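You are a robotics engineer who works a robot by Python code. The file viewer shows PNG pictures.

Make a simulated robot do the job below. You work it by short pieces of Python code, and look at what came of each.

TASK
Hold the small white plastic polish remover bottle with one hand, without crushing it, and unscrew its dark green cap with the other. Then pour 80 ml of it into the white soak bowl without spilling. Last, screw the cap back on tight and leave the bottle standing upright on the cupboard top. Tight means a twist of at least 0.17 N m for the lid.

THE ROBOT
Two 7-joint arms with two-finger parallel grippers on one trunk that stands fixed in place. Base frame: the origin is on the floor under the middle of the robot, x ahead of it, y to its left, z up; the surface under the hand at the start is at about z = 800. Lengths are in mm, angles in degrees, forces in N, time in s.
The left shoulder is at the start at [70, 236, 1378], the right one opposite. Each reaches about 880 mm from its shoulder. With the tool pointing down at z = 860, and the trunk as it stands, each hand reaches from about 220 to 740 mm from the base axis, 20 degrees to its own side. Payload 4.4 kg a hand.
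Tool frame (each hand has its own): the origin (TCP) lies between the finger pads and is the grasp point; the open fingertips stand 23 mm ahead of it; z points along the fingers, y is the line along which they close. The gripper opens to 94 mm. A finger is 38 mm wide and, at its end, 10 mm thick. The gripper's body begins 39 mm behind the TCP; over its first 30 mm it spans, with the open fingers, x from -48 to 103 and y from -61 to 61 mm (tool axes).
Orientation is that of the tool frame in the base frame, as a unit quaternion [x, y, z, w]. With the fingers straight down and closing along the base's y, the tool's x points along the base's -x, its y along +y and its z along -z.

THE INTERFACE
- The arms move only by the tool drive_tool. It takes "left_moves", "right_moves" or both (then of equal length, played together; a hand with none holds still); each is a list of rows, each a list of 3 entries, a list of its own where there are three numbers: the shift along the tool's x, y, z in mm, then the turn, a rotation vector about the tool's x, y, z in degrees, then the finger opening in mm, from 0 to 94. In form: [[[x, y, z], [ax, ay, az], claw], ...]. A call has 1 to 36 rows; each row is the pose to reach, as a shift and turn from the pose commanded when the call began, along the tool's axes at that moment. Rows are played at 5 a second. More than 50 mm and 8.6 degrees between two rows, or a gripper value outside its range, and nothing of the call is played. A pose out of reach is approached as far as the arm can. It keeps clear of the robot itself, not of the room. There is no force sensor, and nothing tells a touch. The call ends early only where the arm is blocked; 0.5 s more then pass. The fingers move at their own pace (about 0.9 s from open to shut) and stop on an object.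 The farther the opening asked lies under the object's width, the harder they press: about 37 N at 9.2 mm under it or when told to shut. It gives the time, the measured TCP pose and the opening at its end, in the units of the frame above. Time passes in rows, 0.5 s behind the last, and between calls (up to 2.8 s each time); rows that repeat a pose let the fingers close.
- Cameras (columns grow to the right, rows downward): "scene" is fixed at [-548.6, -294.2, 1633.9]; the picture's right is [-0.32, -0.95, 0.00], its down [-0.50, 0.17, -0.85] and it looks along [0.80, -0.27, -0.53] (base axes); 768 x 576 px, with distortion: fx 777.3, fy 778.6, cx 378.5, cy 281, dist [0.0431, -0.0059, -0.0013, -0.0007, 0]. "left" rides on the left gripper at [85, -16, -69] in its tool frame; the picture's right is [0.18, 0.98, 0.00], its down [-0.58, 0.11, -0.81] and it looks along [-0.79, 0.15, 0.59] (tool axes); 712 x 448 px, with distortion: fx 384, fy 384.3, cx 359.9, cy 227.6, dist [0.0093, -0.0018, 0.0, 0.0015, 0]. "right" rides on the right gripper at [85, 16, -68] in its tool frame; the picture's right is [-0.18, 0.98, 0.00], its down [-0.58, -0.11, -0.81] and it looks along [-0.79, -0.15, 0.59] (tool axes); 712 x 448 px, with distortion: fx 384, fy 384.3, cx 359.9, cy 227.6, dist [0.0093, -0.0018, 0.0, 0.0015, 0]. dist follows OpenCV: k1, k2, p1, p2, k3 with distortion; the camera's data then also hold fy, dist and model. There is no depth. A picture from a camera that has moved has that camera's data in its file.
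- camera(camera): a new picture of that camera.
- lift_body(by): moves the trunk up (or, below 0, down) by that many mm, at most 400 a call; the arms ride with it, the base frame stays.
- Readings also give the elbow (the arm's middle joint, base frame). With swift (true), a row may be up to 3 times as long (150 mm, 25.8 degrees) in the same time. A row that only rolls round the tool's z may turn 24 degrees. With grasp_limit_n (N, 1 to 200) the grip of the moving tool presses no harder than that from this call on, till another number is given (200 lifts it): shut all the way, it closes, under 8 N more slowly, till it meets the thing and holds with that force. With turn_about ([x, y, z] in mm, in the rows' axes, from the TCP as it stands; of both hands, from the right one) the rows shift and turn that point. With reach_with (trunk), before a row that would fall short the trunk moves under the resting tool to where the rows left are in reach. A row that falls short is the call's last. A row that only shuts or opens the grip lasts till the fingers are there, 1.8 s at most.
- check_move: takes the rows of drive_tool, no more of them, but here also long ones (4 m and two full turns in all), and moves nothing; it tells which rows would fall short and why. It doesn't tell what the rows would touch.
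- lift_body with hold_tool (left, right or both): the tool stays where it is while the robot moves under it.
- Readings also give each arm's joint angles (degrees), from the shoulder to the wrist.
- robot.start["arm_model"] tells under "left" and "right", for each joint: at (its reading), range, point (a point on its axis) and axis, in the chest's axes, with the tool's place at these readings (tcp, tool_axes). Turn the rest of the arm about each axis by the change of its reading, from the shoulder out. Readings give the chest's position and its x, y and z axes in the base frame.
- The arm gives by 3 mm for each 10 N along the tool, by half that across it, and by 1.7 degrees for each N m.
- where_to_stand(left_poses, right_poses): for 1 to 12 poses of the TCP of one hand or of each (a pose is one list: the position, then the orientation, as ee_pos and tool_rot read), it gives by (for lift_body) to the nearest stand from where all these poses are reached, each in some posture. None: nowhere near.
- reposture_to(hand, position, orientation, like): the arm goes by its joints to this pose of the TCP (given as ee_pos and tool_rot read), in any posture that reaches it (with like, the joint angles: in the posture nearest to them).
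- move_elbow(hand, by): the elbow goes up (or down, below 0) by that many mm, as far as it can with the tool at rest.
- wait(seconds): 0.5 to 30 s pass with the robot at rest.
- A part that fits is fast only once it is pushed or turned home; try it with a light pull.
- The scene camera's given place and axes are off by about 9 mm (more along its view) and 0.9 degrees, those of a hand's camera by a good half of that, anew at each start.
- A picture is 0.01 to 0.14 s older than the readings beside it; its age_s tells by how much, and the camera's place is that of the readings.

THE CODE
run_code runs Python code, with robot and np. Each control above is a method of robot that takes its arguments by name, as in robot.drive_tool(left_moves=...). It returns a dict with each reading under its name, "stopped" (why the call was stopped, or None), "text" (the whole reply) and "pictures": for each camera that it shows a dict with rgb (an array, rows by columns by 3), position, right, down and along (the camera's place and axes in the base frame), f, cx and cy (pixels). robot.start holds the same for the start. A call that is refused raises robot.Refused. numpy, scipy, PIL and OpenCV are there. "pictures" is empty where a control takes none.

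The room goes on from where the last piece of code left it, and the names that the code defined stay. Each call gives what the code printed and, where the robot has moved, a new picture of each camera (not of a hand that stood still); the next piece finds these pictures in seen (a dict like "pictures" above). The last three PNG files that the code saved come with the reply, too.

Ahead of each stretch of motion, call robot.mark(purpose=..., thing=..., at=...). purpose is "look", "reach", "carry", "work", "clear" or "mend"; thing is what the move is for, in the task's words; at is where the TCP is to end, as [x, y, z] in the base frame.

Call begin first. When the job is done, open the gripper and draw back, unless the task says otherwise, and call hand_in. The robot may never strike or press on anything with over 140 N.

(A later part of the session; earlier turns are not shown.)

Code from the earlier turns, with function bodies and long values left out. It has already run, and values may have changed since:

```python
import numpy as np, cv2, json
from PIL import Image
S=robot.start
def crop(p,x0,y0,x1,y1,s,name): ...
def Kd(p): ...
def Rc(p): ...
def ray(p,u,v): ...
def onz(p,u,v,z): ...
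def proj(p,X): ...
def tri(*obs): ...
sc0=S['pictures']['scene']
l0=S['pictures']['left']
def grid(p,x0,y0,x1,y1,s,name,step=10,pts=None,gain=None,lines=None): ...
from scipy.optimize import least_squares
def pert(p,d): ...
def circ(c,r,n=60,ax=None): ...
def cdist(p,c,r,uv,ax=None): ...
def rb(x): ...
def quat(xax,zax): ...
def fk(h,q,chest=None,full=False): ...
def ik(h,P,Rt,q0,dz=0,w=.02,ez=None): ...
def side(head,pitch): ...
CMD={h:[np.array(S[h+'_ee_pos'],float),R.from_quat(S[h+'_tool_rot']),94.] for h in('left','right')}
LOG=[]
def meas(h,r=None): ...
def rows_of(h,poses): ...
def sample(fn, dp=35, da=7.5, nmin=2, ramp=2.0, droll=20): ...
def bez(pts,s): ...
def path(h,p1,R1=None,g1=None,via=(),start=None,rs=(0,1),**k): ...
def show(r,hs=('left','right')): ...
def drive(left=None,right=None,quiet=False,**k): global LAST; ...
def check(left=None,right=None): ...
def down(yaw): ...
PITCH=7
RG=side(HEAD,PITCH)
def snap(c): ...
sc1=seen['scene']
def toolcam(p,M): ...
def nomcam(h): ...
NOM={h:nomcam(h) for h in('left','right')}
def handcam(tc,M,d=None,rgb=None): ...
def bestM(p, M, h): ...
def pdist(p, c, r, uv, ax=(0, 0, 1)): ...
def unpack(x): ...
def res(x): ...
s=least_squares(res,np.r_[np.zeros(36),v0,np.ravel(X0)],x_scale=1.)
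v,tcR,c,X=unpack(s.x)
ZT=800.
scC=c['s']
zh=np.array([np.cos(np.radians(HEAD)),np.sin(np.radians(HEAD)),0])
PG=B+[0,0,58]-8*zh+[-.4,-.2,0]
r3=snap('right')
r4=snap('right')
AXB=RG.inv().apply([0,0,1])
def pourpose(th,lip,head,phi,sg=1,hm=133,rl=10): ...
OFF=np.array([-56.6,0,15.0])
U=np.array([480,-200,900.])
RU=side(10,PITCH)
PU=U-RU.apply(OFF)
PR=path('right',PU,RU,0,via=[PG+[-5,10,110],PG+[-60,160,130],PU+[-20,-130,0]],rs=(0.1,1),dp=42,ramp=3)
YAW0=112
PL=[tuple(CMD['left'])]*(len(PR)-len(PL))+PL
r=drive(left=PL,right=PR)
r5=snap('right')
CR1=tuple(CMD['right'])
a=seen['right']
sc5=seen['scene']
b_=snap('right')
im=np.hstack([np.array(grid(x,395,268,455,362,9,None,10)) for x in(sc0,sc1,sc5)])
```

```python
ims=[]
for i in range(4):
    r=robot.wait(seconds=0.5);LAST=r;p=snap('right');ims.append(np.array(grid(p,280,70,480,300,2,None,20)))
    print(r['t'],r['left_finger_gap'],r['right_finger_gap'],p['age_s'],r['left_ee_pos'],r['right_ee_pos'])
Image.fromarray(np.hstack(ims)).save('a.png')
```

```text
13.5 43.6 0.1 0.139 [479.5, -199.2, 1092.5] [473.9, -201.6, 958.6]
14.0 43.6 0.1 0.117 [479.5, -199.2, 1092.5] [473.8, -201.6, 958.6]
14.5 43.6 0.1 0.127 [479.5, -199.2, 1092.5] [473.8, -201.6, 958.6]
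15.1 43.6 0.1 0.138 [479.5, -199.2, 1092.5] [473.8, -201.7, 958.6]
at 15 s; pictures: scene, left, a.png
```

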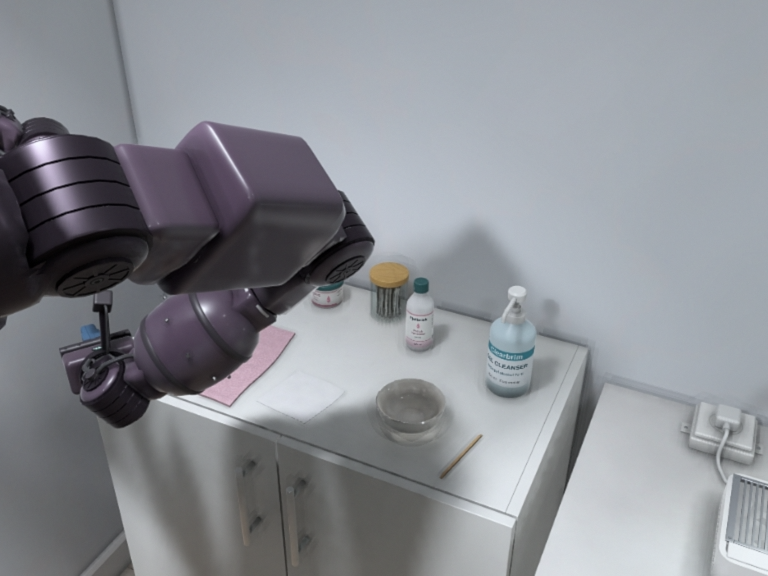

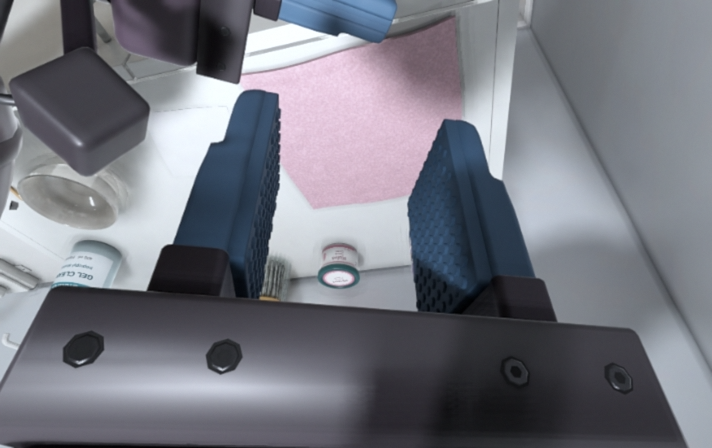

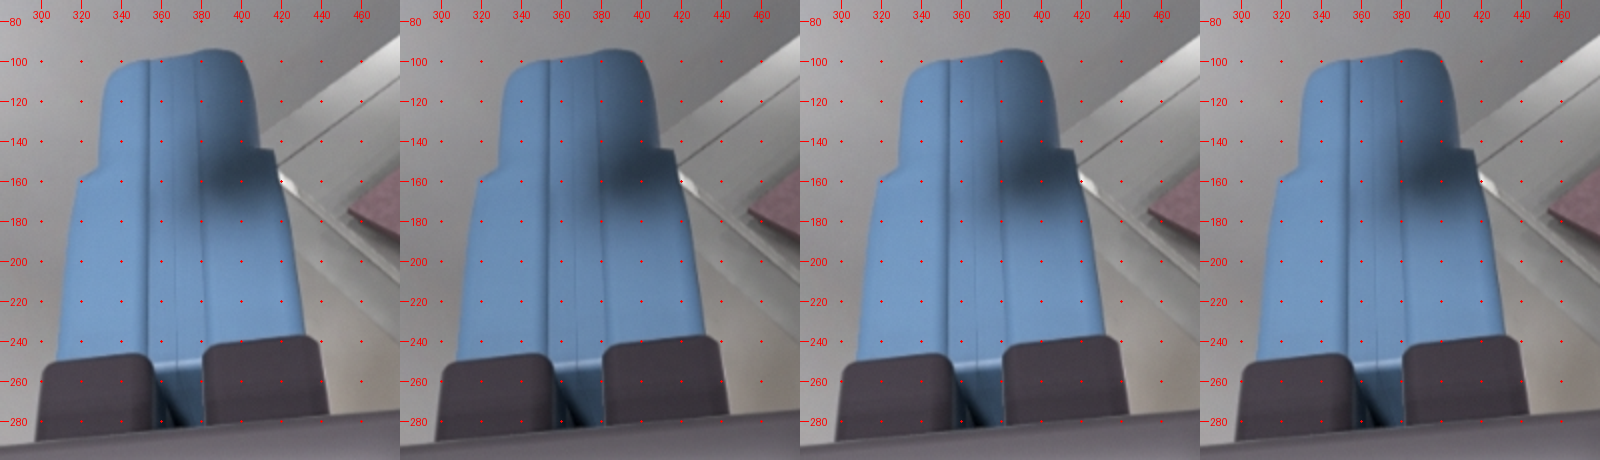

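```python
l2=seen['left'];ML2=meas('left');MR_l2=meas('right')
B=np.array([507.6,-736.9,ZT])
PG=B+[0,0,58]-3*zh
pre=PG-75*zh+[0,0,15]
CMD['right'][2]=72.
Pa=path('right',PG,RG,72,via=[PU+[-20,-150,0],PG-200*zh+[0,0,110],PG-120*zh+[0,0,15],PG-70*zh],rs=(0,.62),dp=40,ramp=3)
for p,Rr,g in Pa:print((p-PG).round(0),'along',round((p-PG)@zh),'lat',round((p-PG)@[-zh[1],zh[0],0]),round(np.degrees((Rr*RG.inv()).magnitude())))
check(right=Pa)
```

```text
[-36. 524. 100.] along -496 lat 172 75
[-38. 503. 100.] along -478 lat 161 72
[-42. 471. 100.] along -450 lat 145 67
[-47. 432. 100.] along -416 lat 126 61
[-50. 394.  98.] along -383 lat 108 55
[-53. 356.  96.] along -349 lat 90 49
[-56. 318.  91.] along -315 lat 73 43
[-57. 280.  85.] along -280 lat 57 36
[-57. 243.  77.] along -246 lat 43 29
[-55. 209.  68.] along -214 lat 30 22
[-53. 178.  57.] along -184 lat 21 15
[-49. 150.  47.] along -157 lat 13 7
[-44. 125.  36.] along -132 lat 8 0
[-36.  91.  21.] along -98 lat 3 0
[-24.  57.   8.] along -62 lat 1 0
[-12.  28.   2.] along -30 lat 0 0
[-4.  9.  0.] along -9 lat 0 0
[0. 0. 0.] along 0 lat 0 0
every row is in reach
at 15 s; pictures: scene
```

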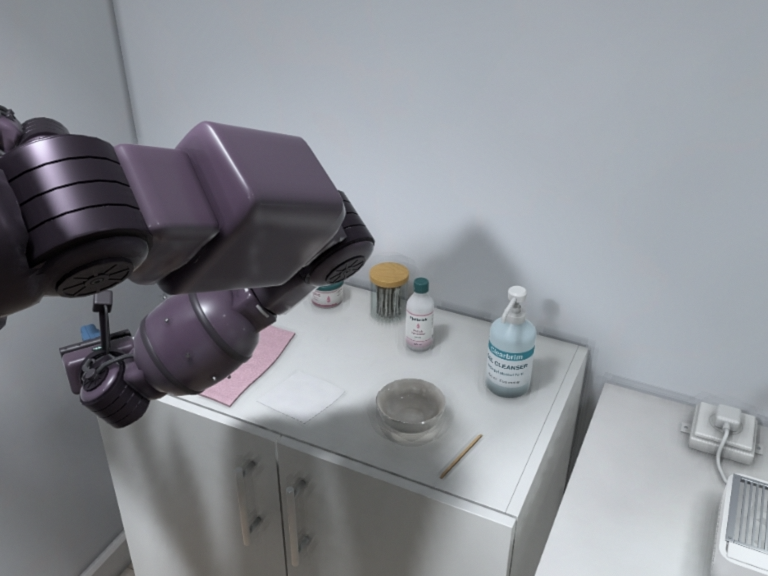

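```python
robot.mark(purpose='mend',thing='polish remover bottle',at=PG.round(0).tolist())
r=drive(right=Pa)
r6=snap('right');M6=meas('right')
def ringpts(p,cam,c_,r_,ax=(0,0,1),w=7,n=60,arc=None):
    # sub-pixel centre of the pink ring near the predicted circle
    a=p['rgb'].astype(np.float32);pk=cv2.GaussianBlur((a[...,0]-a[...,1])/(a[...,0]+a[...,1]+1),(0,0),.8)
    C=circ(c_,r_,n*2,ax);P=proj(cam,C);out=[]
    from scipy.ndimage import map_coordinates as mc
    for i in range(len(C)):
        nr=(C[i]-c_)/r_;vw=cam['position']-C[i]
        if nr@vw/np.linalg.norm(vw)<.12:continue
        t=P[(i+1)%len(P)]-P[i-1];t/=np.linalg.norm(t);nn=np.array([-t[1],t[0]]);d=np.arange(-w,w+.1,.25)
        Q=P[i]+d[:,None]*nn;val=mc(pk,[Q[:,1],Q[:,0]],order=1);val=val-np.percentile(val,15)
        if val.max()<.03:continue
        wt=np.clip(val-val.max()*.5,0,None);out.append((Q*wt[:,None]).sum(0)/wt.sum())
    return np.array(out)
def bottle_in_tool(p,off0,hl=79.6,r_=24.2):
    c_=off0+AXB*hl;e2=np.array([0,1.,0]);e3=np.cross(AXB,e2)
    for w in(22,8):
        uv=ringpts(p,tcR,c_,r_,AXB,w)
        f=least_squares(lambda x:pdist(tcR,c_+x[0]*AXB+x[1]*e2+x[2]*e3,r_,uv,AXB),[0,0,0],loss='soft_l1',f_scale=.5)
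        c_=c_+f.x[0]*AXB+f.x[1]*e2+f.x[2]*e3
    return c_-AXB*hl,np.std(f.fun),uv
print('r3',bottle_in_tool(r3,OFF)[:2]);print('r4',bottle_in_tool(r4,OFF)[:2])
o,e,uv=bottle_in_tool(r6,RG.inv().apply(B-PG));print('now',o,e,'expected',RG.inv().apply(B-PG))
```

```text
t 19.0 stopped None chest [29.8, 0.4, 1350.3]
right [ 506.4 -733.6  858.5] [0.623, -0.413, 0.555, 0.365] gap 71.6 q [30.3, 51.0, -77.6, 39.1, -14.9, -61.7, -34.9] elb [235.0, -501.5, 1139.8]
   err pos [-0.03  0.54  0.5 ] rot(tool) [0.13 0.25 0.19]
r3 (array([-56.92,  -1.02,  14.25]), np.float64(0.468196655370916))
r4 (array([-58.22,  -0.12,  15.17]), np.float64(0.257269810589724))
now [-56.04  -1.23   9.68] 0.7110623618593214 expected [-57.2   -0.    10.05]
at 19 s; pictures: scene, right
```

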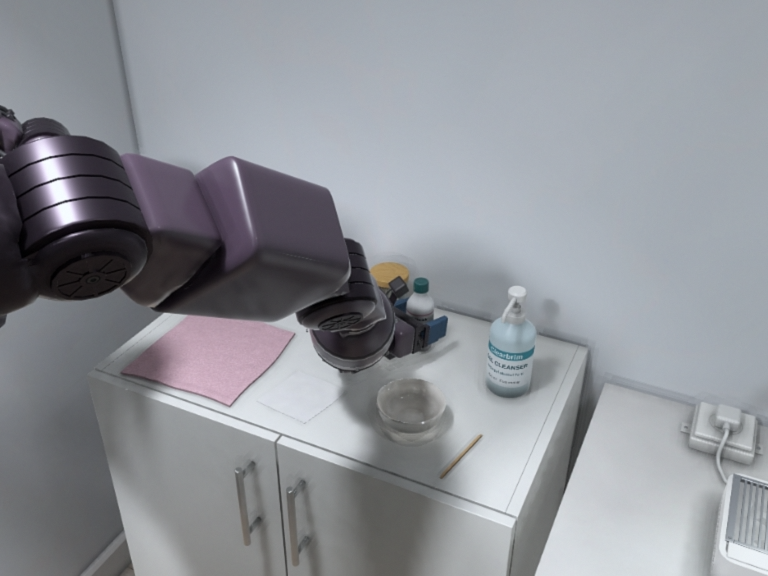

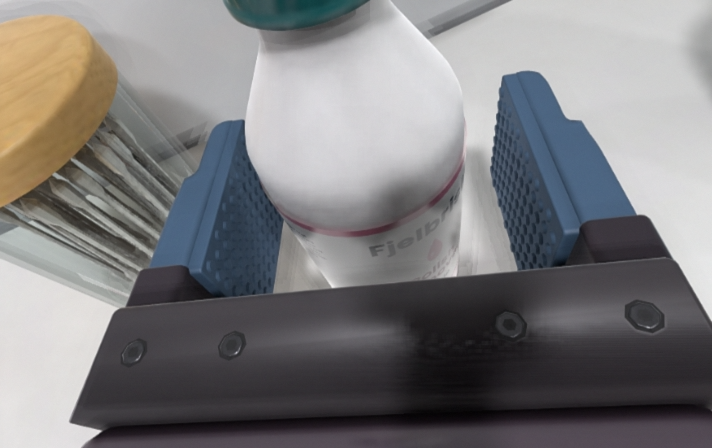

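```python
PG=PG+RG.apply([0,-1.1,0])
robot.mark(purpose='reach',thing='polish remover bottle',at=PG.round(0).tolist())
r=drive(right=[(PG,RG,0)],grasp_limit_n=12)
r7=snap('right');s7=snap('scene');print(bottle_in_tool(r7,o)[:2])
robot.mark(purpose='carry',thing='polish remover bottle',at=(PG+[0,0,5]).round(0).tolist())
r=drive(right=[(PG+[0,0,2],RG,0),(PG+[0,0,5],RG,0)])
r8=snap('right');s8=snap('scene');print(bottle_in_tool(r8,o)[:2])
im=np.hstack([np.array(grid(x,180,0,600,300,1.9,None,20)) for x in(r7,r8)]);Image.fromarray(im).save('a.png')
im=np.hstack([np.array(grid(x,385,268,455,362,9,None,10)) for x in(s7,s8)]);Image.fromarray(im).save('b.png')
```

```text
t 20.2 stopped None chest [29.9, 0.4, 1350.3]
right [ 506.6 -733.   857.4] [0.623, -0.413, 0.554, 0.365] gap 59.6 q [30.4, 50.7, -77.5, 38.6, -14.9, -61.5, -35.0] elb [232.5, -497.5, 1140.0]
   err pos [-0.84  0.71 -0.6 ] rot(tool) [0.08 0.18 0.15]
(array([-55.85,   0.43,   9.56]), np.float64(0.6334185237100287))
t 21.2 stopped None chest [29.9, 0.3, 1350.3]
right [ 508.  -734.5  861.3] [0.624, -0.413, 0.554, 0.365] gap 46.7 q [30.5, 51.6, -77.3, 40.0, -14.7, -61.9, -35.5] elb [234.7, -503.6, 1143.5]
   err pos [ 0.56 -0.79 -1.7 ] rot(tool) [0.12 0.12 0.11]
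(array([-60.36,  -0.21,   9.09]), np.float64(0.5573002424230885))
at 21 s; pictures: scene, right, a.png, b.png
```

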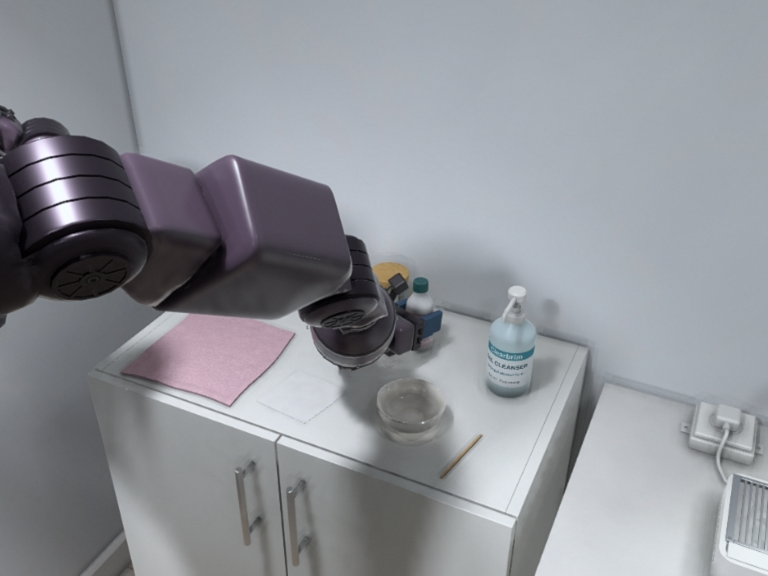

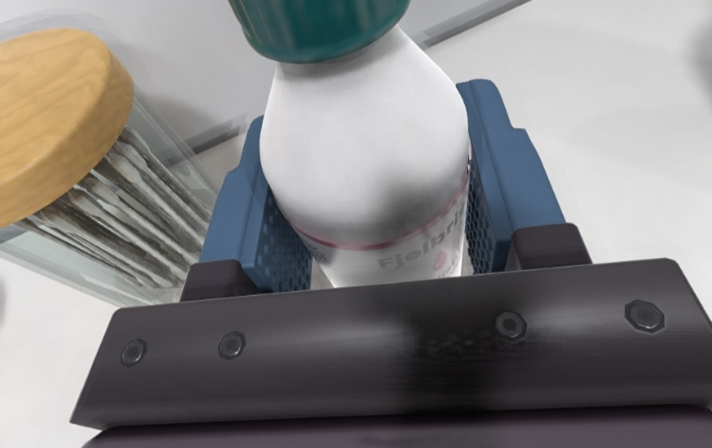

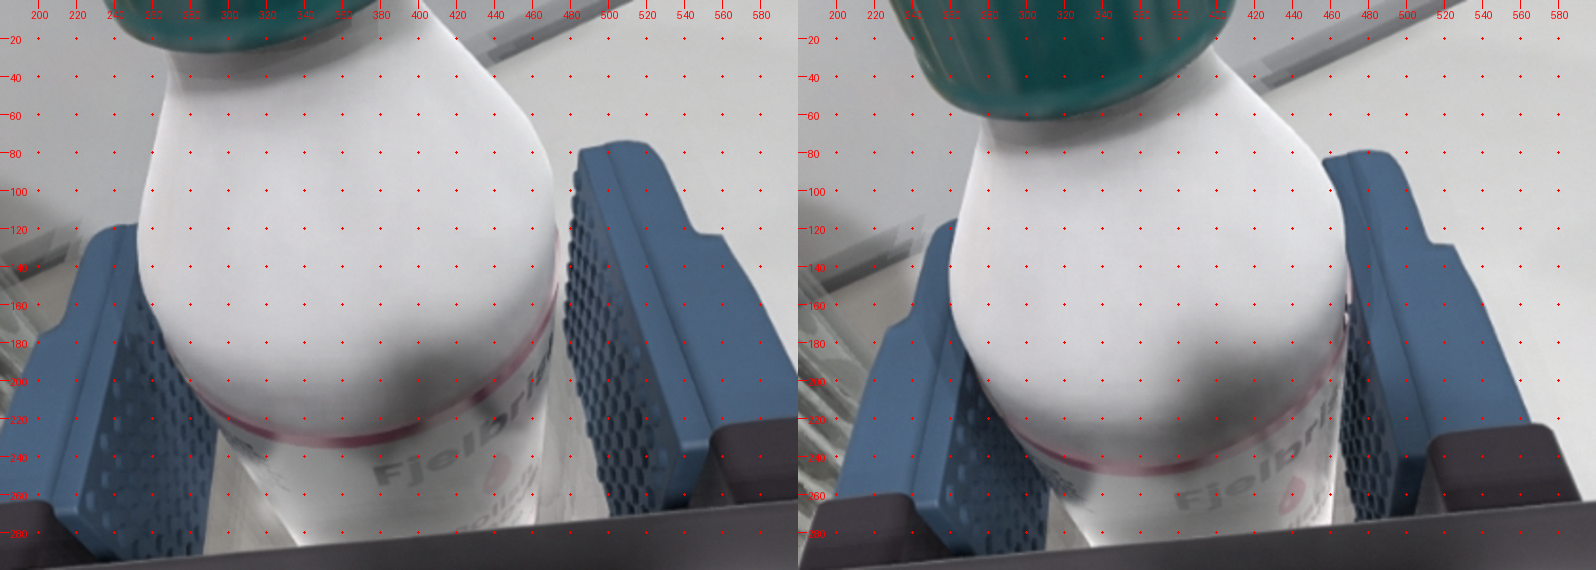

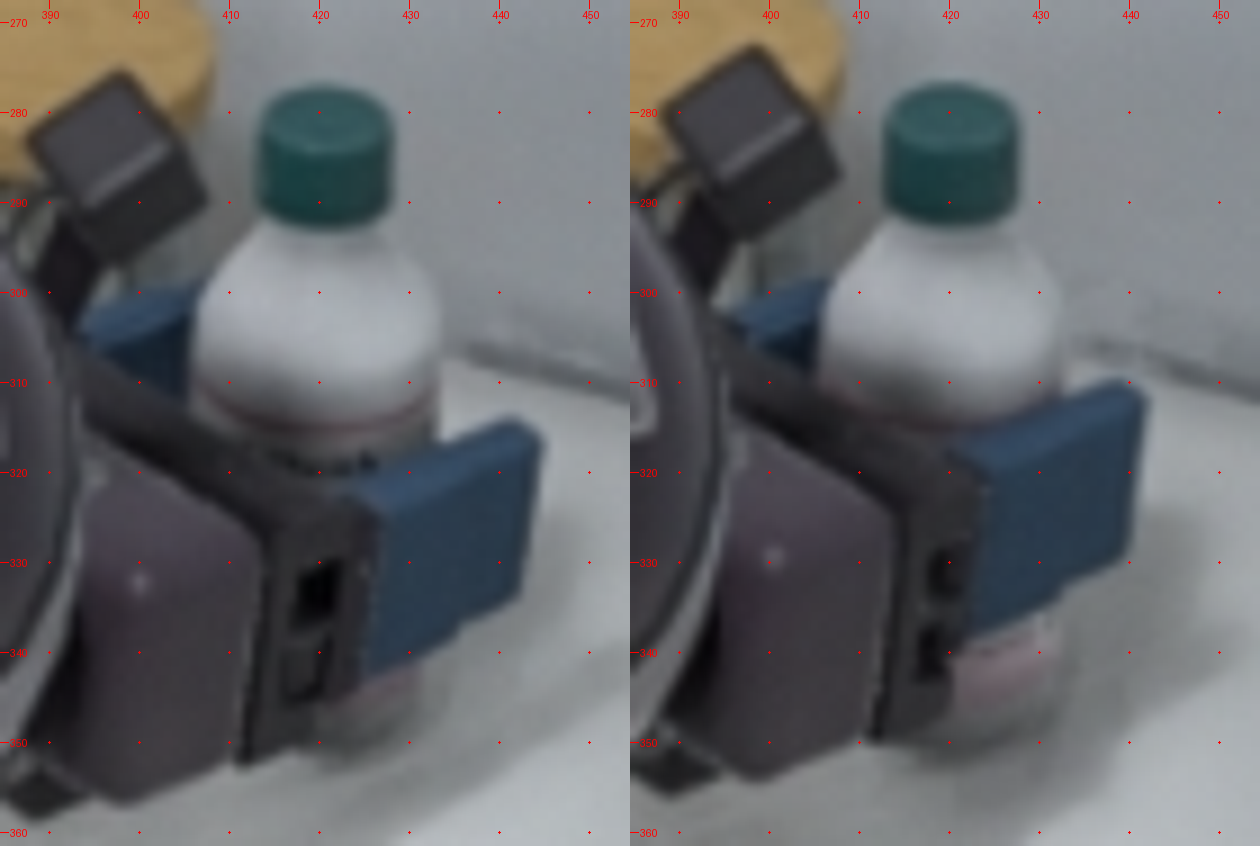

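```python
r=drive(right=[(PG+[0,0,7],RG,0),(PG+[0,0,10],RG,0)])
r9=snap('right');s9=snap('scene');print(bottle_in_tool(r9,o+[-4,0,0])[:2])
im=np.hstack([np.array(grid(x,180,0,600,300,1.9,None,20)) for x in(r8,r9)]);Image.fromarray(im).save('a.png')
im=np.hstack([np.array(grid(x,385,268,455,362,9,None,10)) for x in(s8,s9)]);Image.fromarray(im).save('b.png')
```

```text
t 22.0 stopped None chest [29.7, 0.3, 1350.3]
right [ 506.5 -733.9  867.6] [0.624, -0.413, 0.554, 0.365] gap 46.7 q [30.3, 52.9, -77.1, 42.4, -14.4, -62.9, -36.1] elb [229.3, -511.5, 1149.3]
   err pos [-0.94 -0.19 -0.4 ] rot(tool) [0.12 0.12 0.11]
(array([-60.78,  -0.14,   9.36]), np.float64(0.4513604184237961))
at 22 s; pictures: scene, right, a.png, b.png
```

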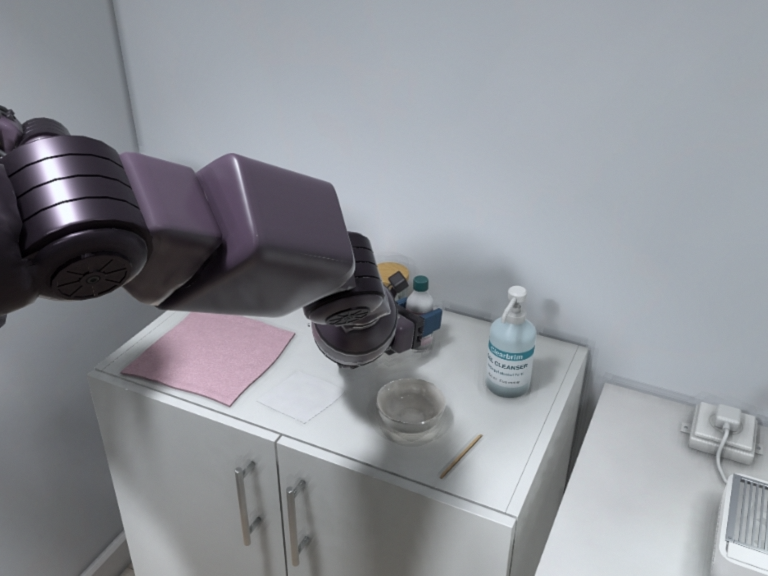

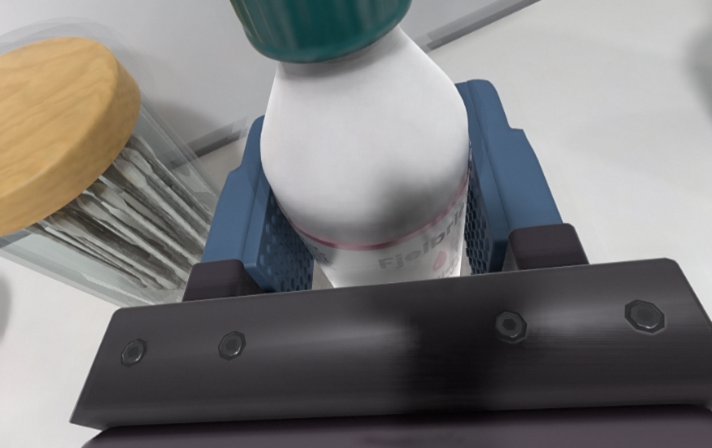

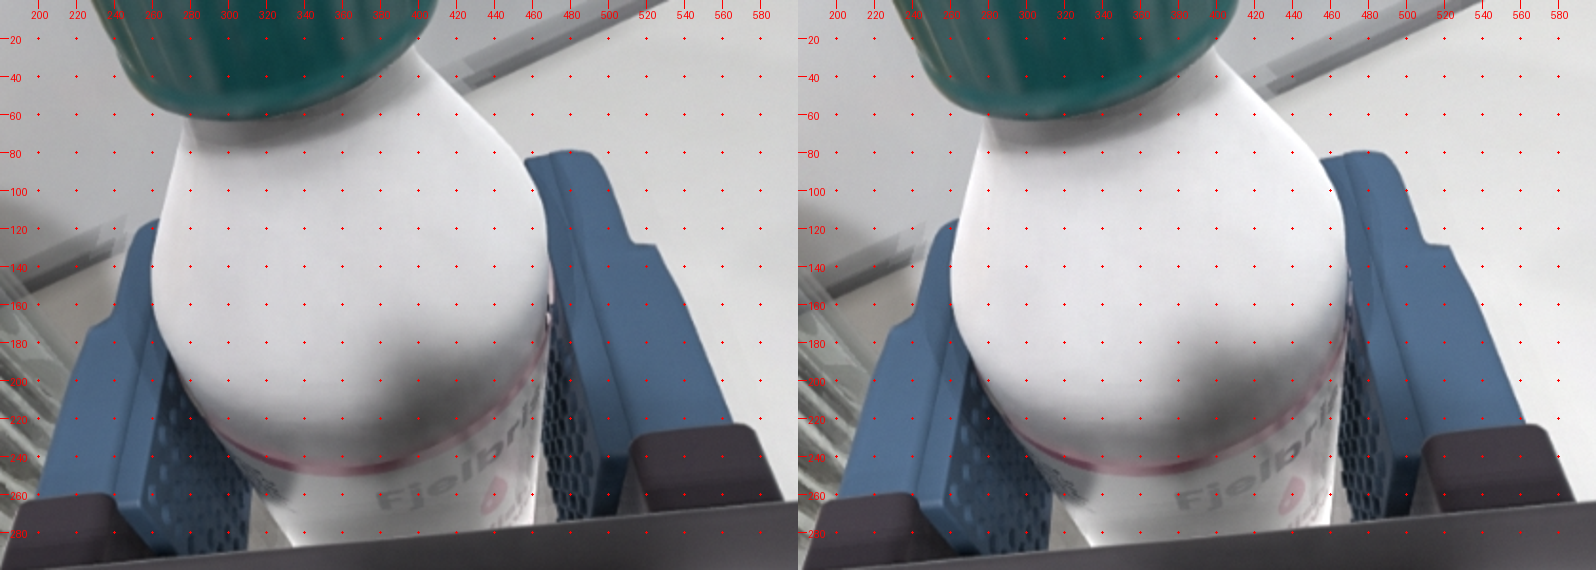

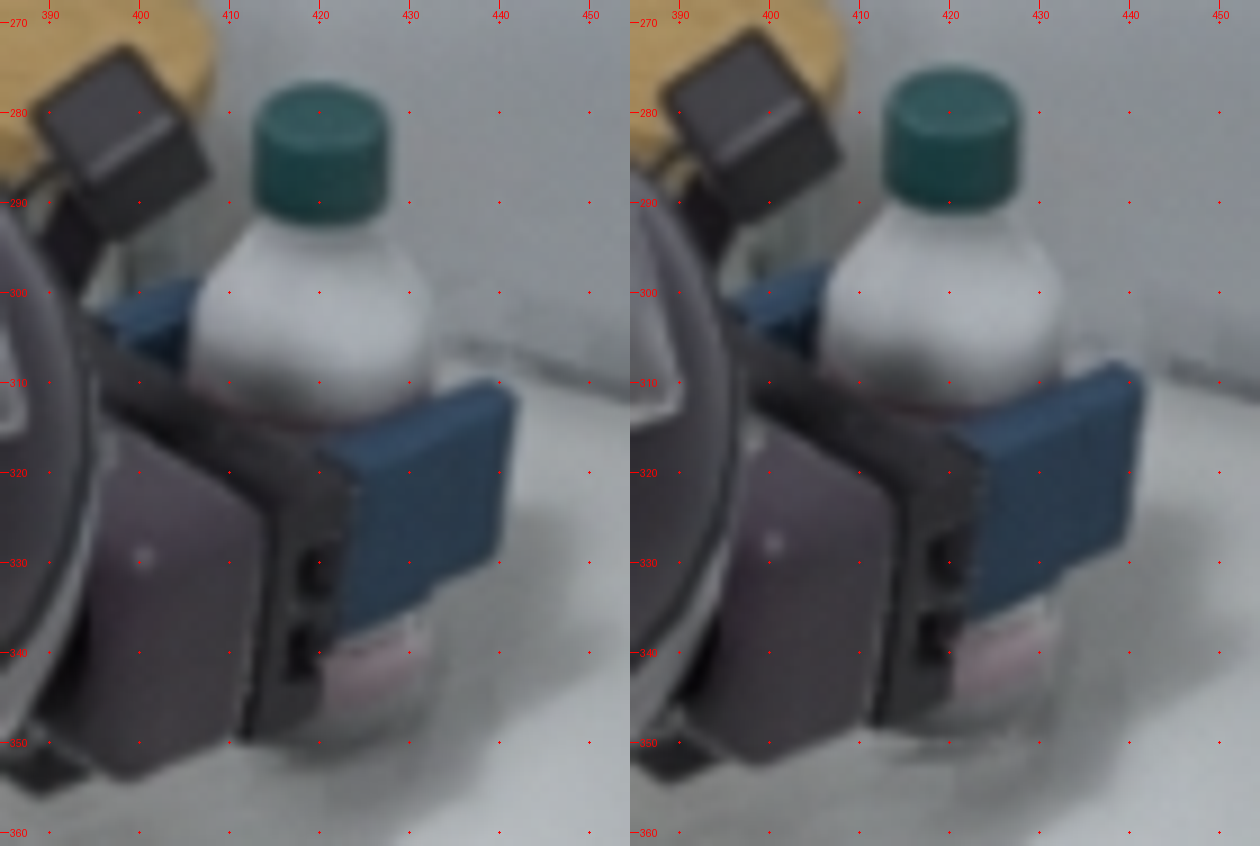

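```python
robot.mark(purpose='mend',thing='polish remover bottle',at=(PG+[0,0,10]).round(0).tolist())
r=robot.wait(seconds=1.5);LAST=r;p=snap('right');print(r['t'],r['right_finger_gap'],bottle_in_tool(p,o+[-4,0,0])[:2])
pl,Rl,_=CMD['left']
r=drive(left=[(pl,Rl,38)],grasp_limit_n=25);p=snap('right');print(r['t'],r['right_finger_gap'],bottle_in_tool(p,o+[-4,0,0])[:2])
r10=p;l3=snap('left');ML3=meas('left')
```

```text
23.5 46.7 (array([-60.93,  -0.13,   9.44]), np.float64(0.44285747354504046))
t 24.6 stopped None chest [29.9, 0.3, 1350.3]
left [ 480.8 -199.7 1091.6] [0.56, 0.828, -0.001, -0.001] gap 37.9 q [99.4, 4.5, -98.7, 74.8, -76.7, 65.0, -162.6] elb [426.1, 110.7, 1393.0]
   err pos [ 0.8  0.3 -0.4] rot(tool) [0.16 0.03 0.14]
24.6 46.7 (array([-60.88,  -0.12,   9.41]), np.float64(0.44186275332726954))
at 25 s; pictures: scene, left
```

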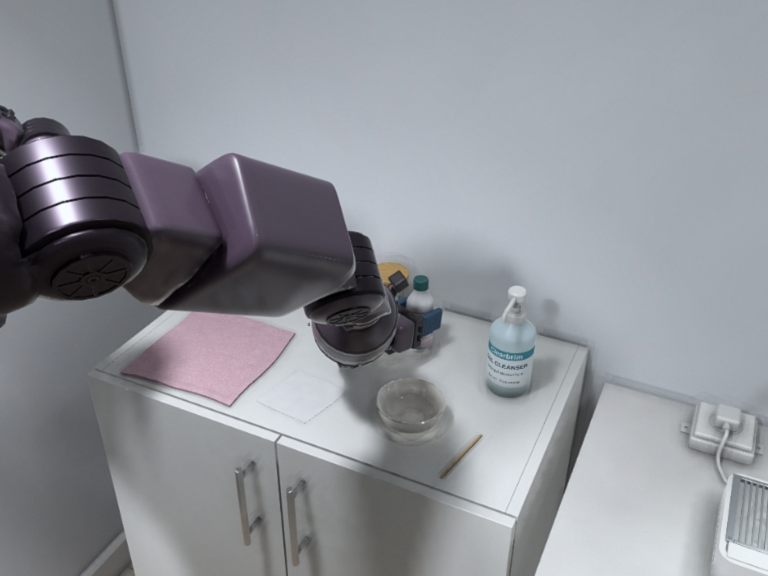

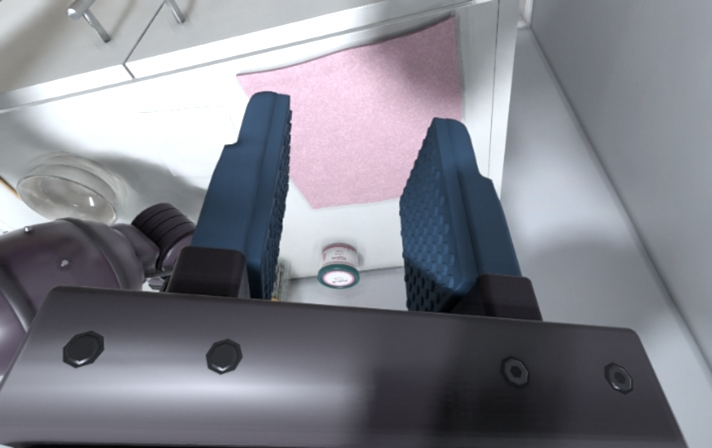

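```python
grid(l2,0,0,420,200,3.6,'a.png',20,gain=(0,230))
grid(l2,130,70,580,330,3.4,'b.png',20,gain=(0,160))
grid(l0,60,60,680,400,2.5,'c.png',20)
```

```text
at 25 s; pictures: a.png, b.png, c.png
```

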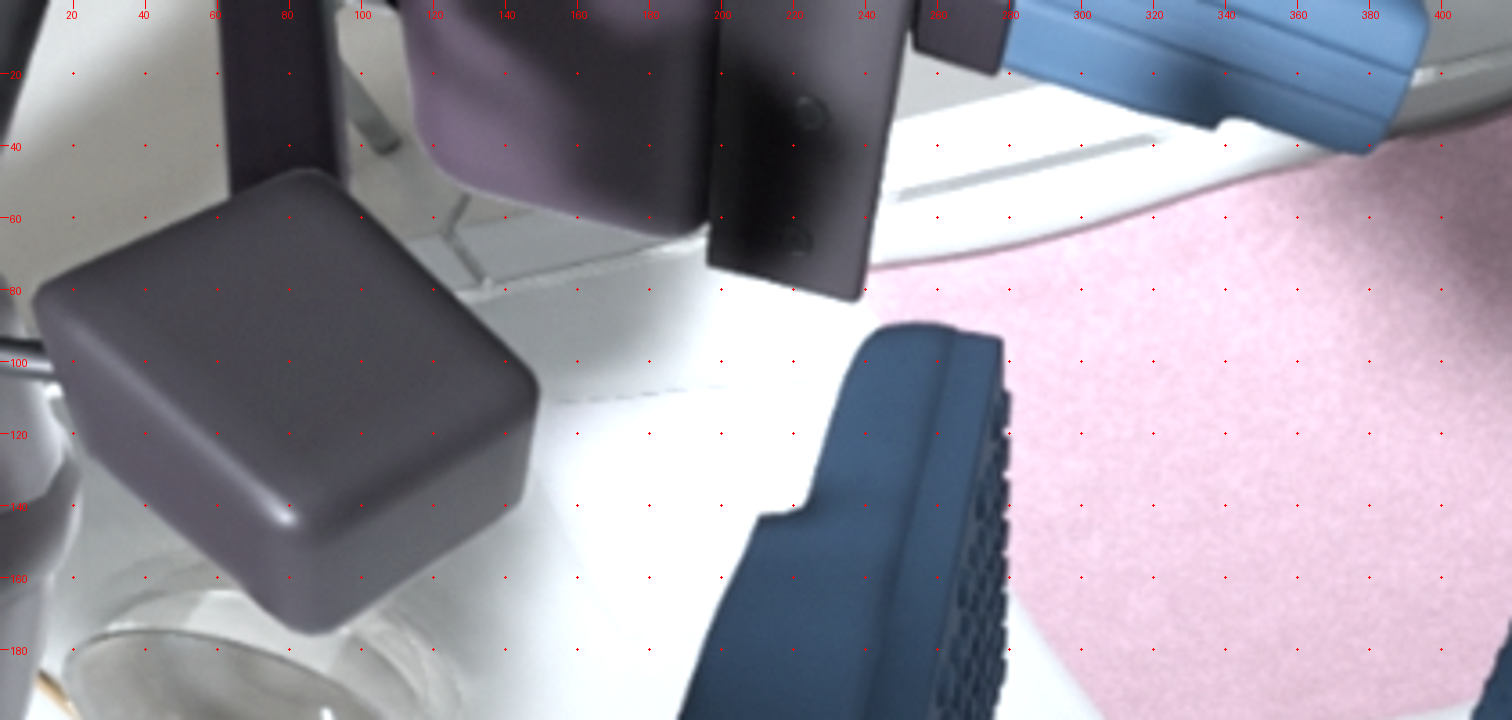

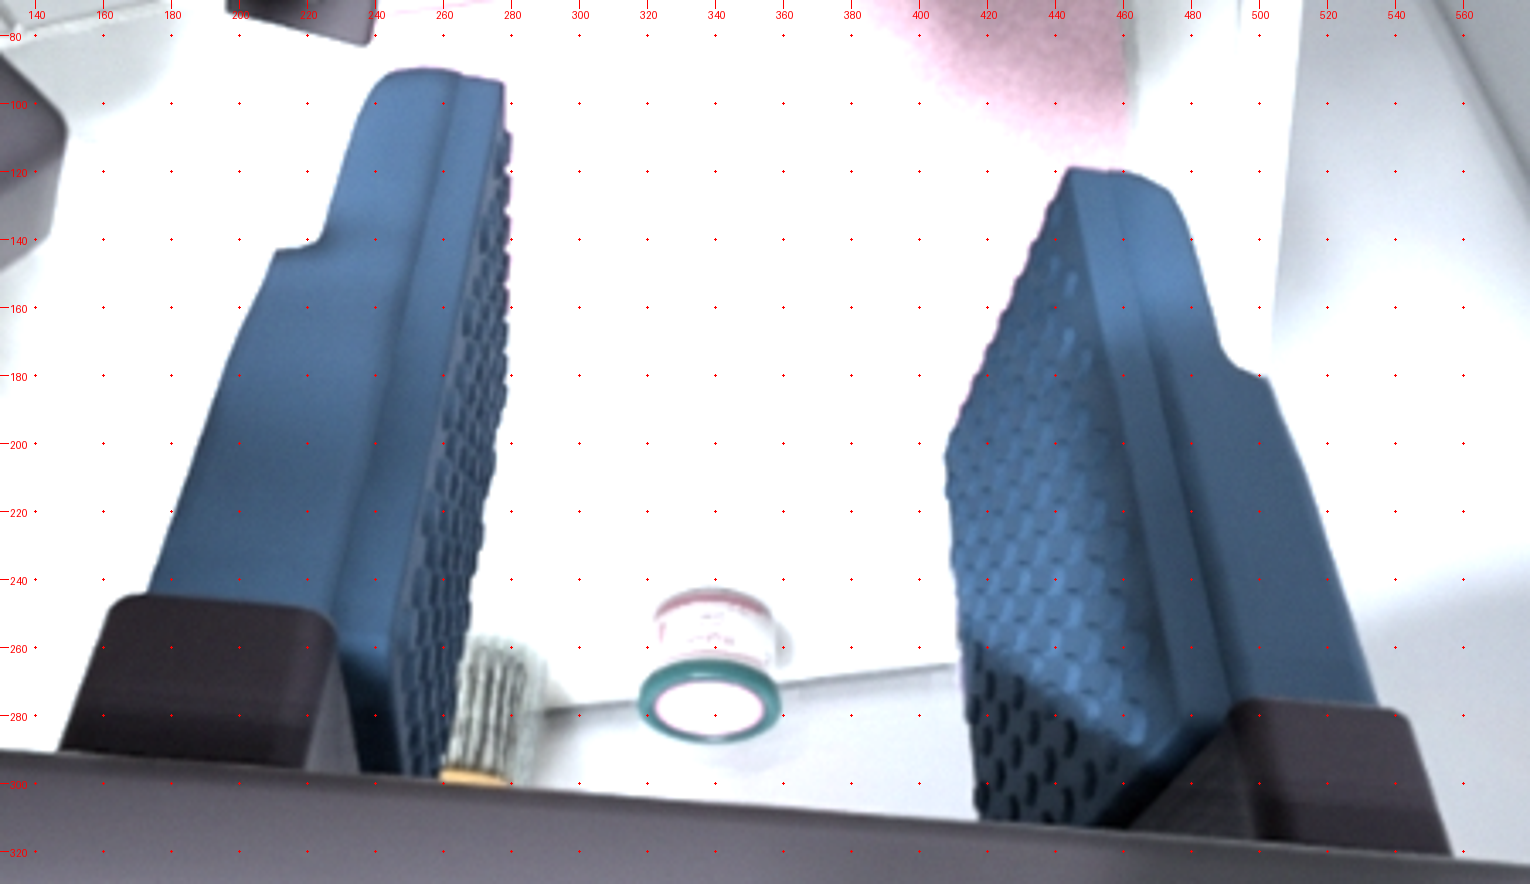

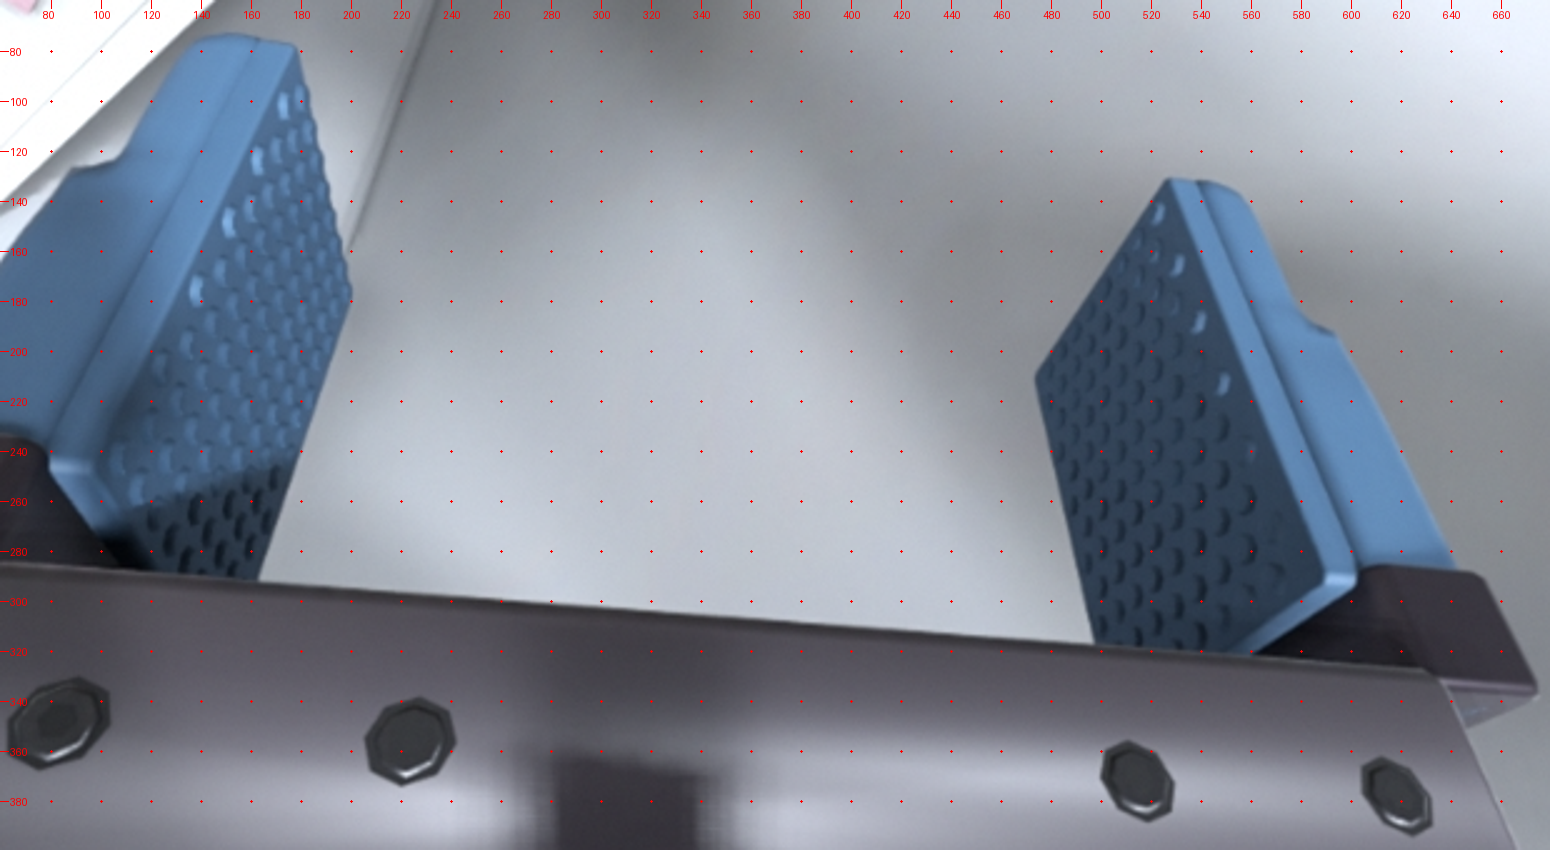

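```python
Xf=X.copy()
ML0=bestM(l0,meas('left',S),'left');MLc=(np.array([480,-200,1092.]),down(YAW0))
def resL(x):
    tl=pert(NOM['left'],x[:6]);tr=pert(NOM['right'],x[6:12]);w,pz,pb,pd,sx,sz,y1,y2=x[12:20]
    o=list(x[:6]/np.array([3,3,4,.35,.35,.35]))+list((x[6:12]-s.x[6:12])/np.array([.5,.5,.7,.15,.15,.15]))
    for t,g,L in((tl,47+pd,[((1,-1,pz),(178,77.5)),((-1,-1,pz),(200,176)),((1,1,pz),(527.5,130.5)),((-1,1,pz),(473.3,210.5)),((1,-1,pb),(96,248)),((1,1,pb),(589,293))]),
                 (tl,21.85+pd,[((1,-1,pz),(278,93.5)),((1,1,pz),(444,118.7)),((-1,1,pz),(407.5,203)),((1,-1,pb),(244,263))]),
                 (tr,42.4+pd,[((1,-1,pz),(221.5,122)),((-1,-1,pz),(268.8,202)),((1,1,pz),(529,70)),((-1,1,pz),(511.5,169)),((1,-1,pb),(171.8,276)),((1,1,pb),(604,229))]),
                 (tr,0,[((1,0,pz),(366,98))])):
        for (a,b_,z),uv in L:o+=list((proj(t,[a*w,b_*g,z])[0]-uv)/1.2)
    for t,L in((tl,[(83,349),(223.7,356),(514.5,371.7),(618.3,378)]),(tr,[(133.3,352),(231.5,344.7),(510,325),(644.5,315.5)])):
        for y,uv in zip((-y2,-y1,y1,y2),L):o+=list((proj(t,[sx,y,sz])[0]-uv)/1.)
    o+=[(w-18.5)/.5,(pz-23)/.5]
    cam=handcam(tl,MLc,x[20:26]);o+=list(x[20:26]/np.array([.7,.7,.7,.15,.15,.15]))
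    for i,uv in((6,(338.3,277.5)),(1,(313,208.5)),(0,None),(2,(456,16))):
        if uv:o+=list((proj(cam,Xf[i])[0]-uv)/1.8)
    return np.array(o)
sL=least_squares(resL,np.r_[np.zeros(6),s.x[6:12],18.3,22.8,-28.4,.7,19,-48,25,45,np.zeros(6)])
print(sL.x,sL.cost);print(sL.fun.round(1))
tcL=pert(NOM['left'],sL.x[:6]);print(tcL['position'],pert(NOM['right'],sL.x[6:12])['position'])
camL=handcam(tcL,MLc,sL.x[20:26]);PU1=CR1[0];camLR=toolcam(camL,(PU1,RU))
print('right tip pred',proj(camLR,[18.3,0,22.8]),'seen ~ (392,19)')
print('screws',proj(camLR,[[sL.x[16],sL.x[18],sL.x[17]],[sL.x[16],sL.x[19],sL.x[17]]]),'seen (224,31),(220,66.5)')
# camera cube, triangulated from the left view and the scene view s8
camSR=toolcam(scC,(PG+[0,0,5],RG))
for n,a,b_ in(('front',(152,107),(408.5,286.7)),('top near',(82,146),(403.3,280)),):
    print(n,tri((camLR,*a),(camSR,*b_)))
grid(s8,380,265,420,305,20,'a.png',5)
```

```text
[  2.7   -0.98   5.39  -0.04  -0.18   0.2   -5.02   3.51   1.93   0.19  -0.18   0.35  18.37  23.08 -28.4    0.87  26.11 -47.94  21.62  39.35  -0.34  -0.07
  -0.06   0.08   0.01   0.07] 8.569320138711415
[ 0.9 -0.3  1.3 -0.1 -0.5  0.6 -0.2 -0.2 -1.  -0.2  0.1 -0.1 -0.   0.2  0.   1.2 -0.5  0.5  0.4 -0.5 -0.6  0.5  1.1  0.2  0.6 -0.1 -0.3 -0.1 -0.3 -0.8  0.
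 -0.9  0.4  0.3  0.  -0.4  0.   0.1  0.1  0.2  0.2 -0.7 -0.1  0.3 -0.1  0.1  0.4 -0.6 -0.1 -0.1  0.   0.5 -0.5  0.3 -0.1  0.5 -0.3  0.4 -0.4 -0.3  0.5 -0.4
 -0.3  0.2 -0.5 -0.1 -0.1  0.5  0.1  0.5 -1.1  0.4 -0.  -0.3 -0.4 -0.4]
[ 81.8  -12.65 -65.02] [ 82.35  10.39 -69.69]
right tip pred [[389.37  24.2 ]] seen ~ (392,19)
screws [[224.23  28.4 ]
 [219.91  64.11]] seen (224,31),(220,66.5)
front (array([ 85.2,  23.7, -63.8]), [3.2, 3.2])
top near (array([103.8,  26.7, -80. ]), [2.1, 2.1])
at 25 s; pictures: a.png
```

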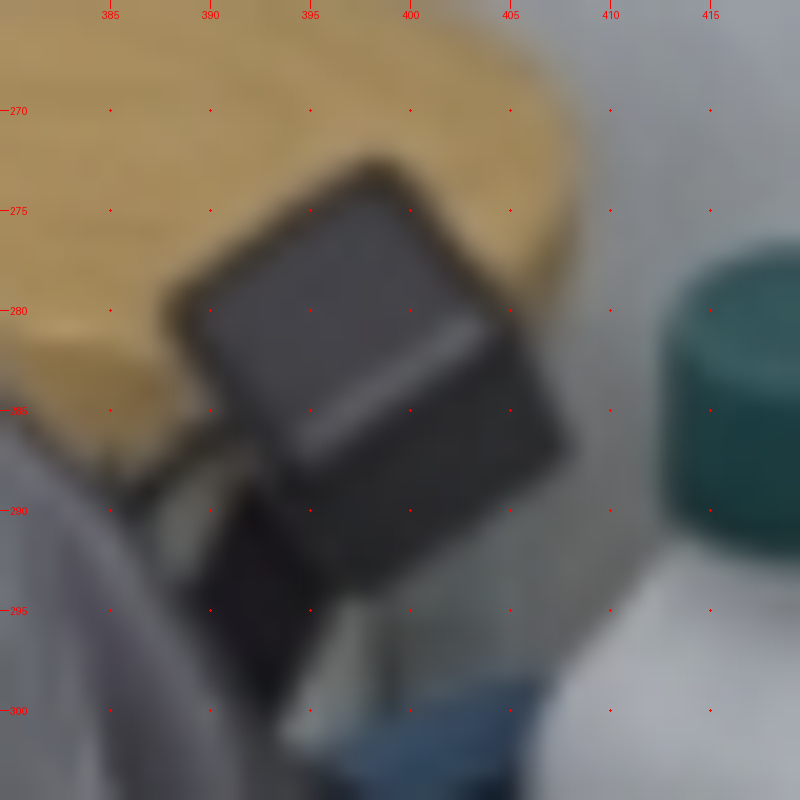

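```python
r=drive(left=[(pl,Rl,40)]);p=snap('right');print(r['t'],r['right_finger_gap'],bottle_in_tool(p,o+[-4,0,0])[:2])
r11=p
print(np.abs(r11['rgb'][0:280,250:480].astype(float)-r10['rgb'][0:280,250:480]).mean())
```

```text
t 25.4 stopped None chest [29.9, 0.3, 1350.3]
left [ 480.8 -199.9 1091.5] [0.56, 0.828, -0.001, -0.001] gap 40.0 q [99.4, 4.4, -98.7, 74.7, -76.7, 65.0, -162.6] elb [423.0, 112.3, 1395.6]
   err pos [ 0.8  0.1 -0.5] rot(tool) [0.16 0.03 0.14]
25.4 46.5 (array([-60.81,  -0.11,   9.37]), np.float64(0.44231807802084727))
7.680155279503105
at 25 s; pictures: scene
```

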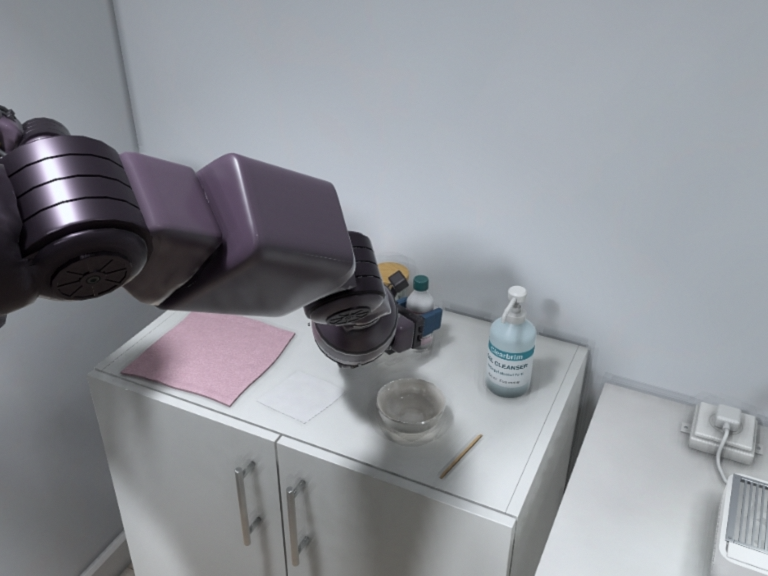

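```python
def shift(a,b,box):
    x0,y0,x1,y1=box
    A=cv2.cvtColor(a['rgb'],cv2.COLOR_RGB2GRAY).astype(np.float32);Bq=cv2.cvtColor(b['rgb'],cv2.COLOR_RGB2GRAY).astype(np.float32)
    m=np.zeros(A.shape,np.uint8);m[y0:y1,x0:x1]=255
    W=np.array([[1,0,x0],[0,1,y0]],np.float32)
    cc,W=cv2.findTransformECC(A[y0:y1,x0:x1].copy(),Bq,W,cv2.MOTION_TRANSLATION,(3,100,1e-6),None,3)
    return (W[:,2]-[x0,y0]).round(2),round(cc,3)
for n,p in(('r4',r4),('r8',r8),('r9',r9),('r10',r10),('r11',r11)):
    print(n,'Rfinger',shift(r9,p,(495,215,550,255)),'Lfinger',shift(r9,p,(205,240,260,285)),'screw',shift(r9,p,(210,325,255,365)),p['rgb'].mean().round(1))
print([ (x['t'],x['right_finger_gap'],x['left_finger_gap']) for x in LOG])
```

```text
r4 Rfinger (array([ 0.99, -0.15]), 0.999) Lfinger (array([-0.94,  0.07]), 0.997) screw (array([0.03, 0.02]), 0.997) 133.1
r8 Rfinger (array([ 2.73, -0.28]), 0.997) Lfinger (array([-2.22,  0.3 ]), 0.998) screw (array([ 0.04, -0.02]), 0.998) 127.8
r9 Rfinger (array([ 0.01, -0.01]), 1.0) Lfinger (array([0.03, 0.01]), 0.999) screw (array([ 0., -0.]), 1.0) 138.5
r10 Rfinger (array([-0.06,  0.03]), 0.999) Lfinger (array([0.02, 0.04]), 0.999) screw (array([-0.02,  0.  ]), 0.998) 132.6
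r11 Rfinger (array([-0.04,  0.01]), 0.999) Lfinger (array([0.05, 0.03]), 0.999) screw (array([ 0.03, -0.  ]), 0.998) 125.8
[(2.9, 88.0, 94.1), (4.7, 85.0, 94.1), (6.4, 72.2, 94.1), (8.8, 46.6, 94.1), (13.0, 0.1, 47.9), (19.0, 71.6, 43.6), (20.2, 59.6, 43.6), (21.2, 46.7, 43.6), (22.0, 46.7, 43.6), (24.6, 46.7, 37.9), (25.4, 46.5, 40.0)]
at 25 s; pictures: none, as the robot has not moved
```

```python
OFF=np.array([-61.8,0,9.6])
U=np.array([480,-200,895.]);PU=U-RU.apply(OFF);p0=CMD['right'][0]
PR=path('right',PU,RU,0,via=[p0+[-5,10,95],p0+[-60,160,115],PU+[-20,-130,0]],rs=(0.1,1),dp=38,ramp=3.5)
robot.mark(purpose='carry',thing='polish remover bottle',at=PU.round(0).tolist())
r=drive(right=PR)
l4=snap('left');r12=snap('right');print(len(PR),bottle_in_tool(r12,OFF)[:2])
cam=handcam(tcL,CMD['left'][:2],sL.x[20:26])
pts=np.vstack([proj(cam,circ(U+[0,0,h],rr_,40)) for h,rr_ in((135,12.6),(116.6,12.6))])
grid(l4,260,0,460,170,6,'a.png',10,pts=pts)
Image.fromarray(l4['rgb']).save('b.png')
```

```text
t 29.5 stopped None chest [30.1, -0.5, 1351.6]
right [ 479.8 -200.8  956.9] [0.745, 0.067, 0.661, -0.055] gap 46.5 q [38.2, 53.9, -93.2, 111.5, -53.2, -71.0, -60.1] elb [253.8, -506.5, 1171.5]
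   err pos [ 1.77 -0.45 -0.61] rot(tool) [-0.1   0.13 -0.37]
19 (array([-63.49,  -0.31,  10.79]), np.float64(0.11088821615122843))
at 30 s; pictures: scene, right, a.png, b.png
```

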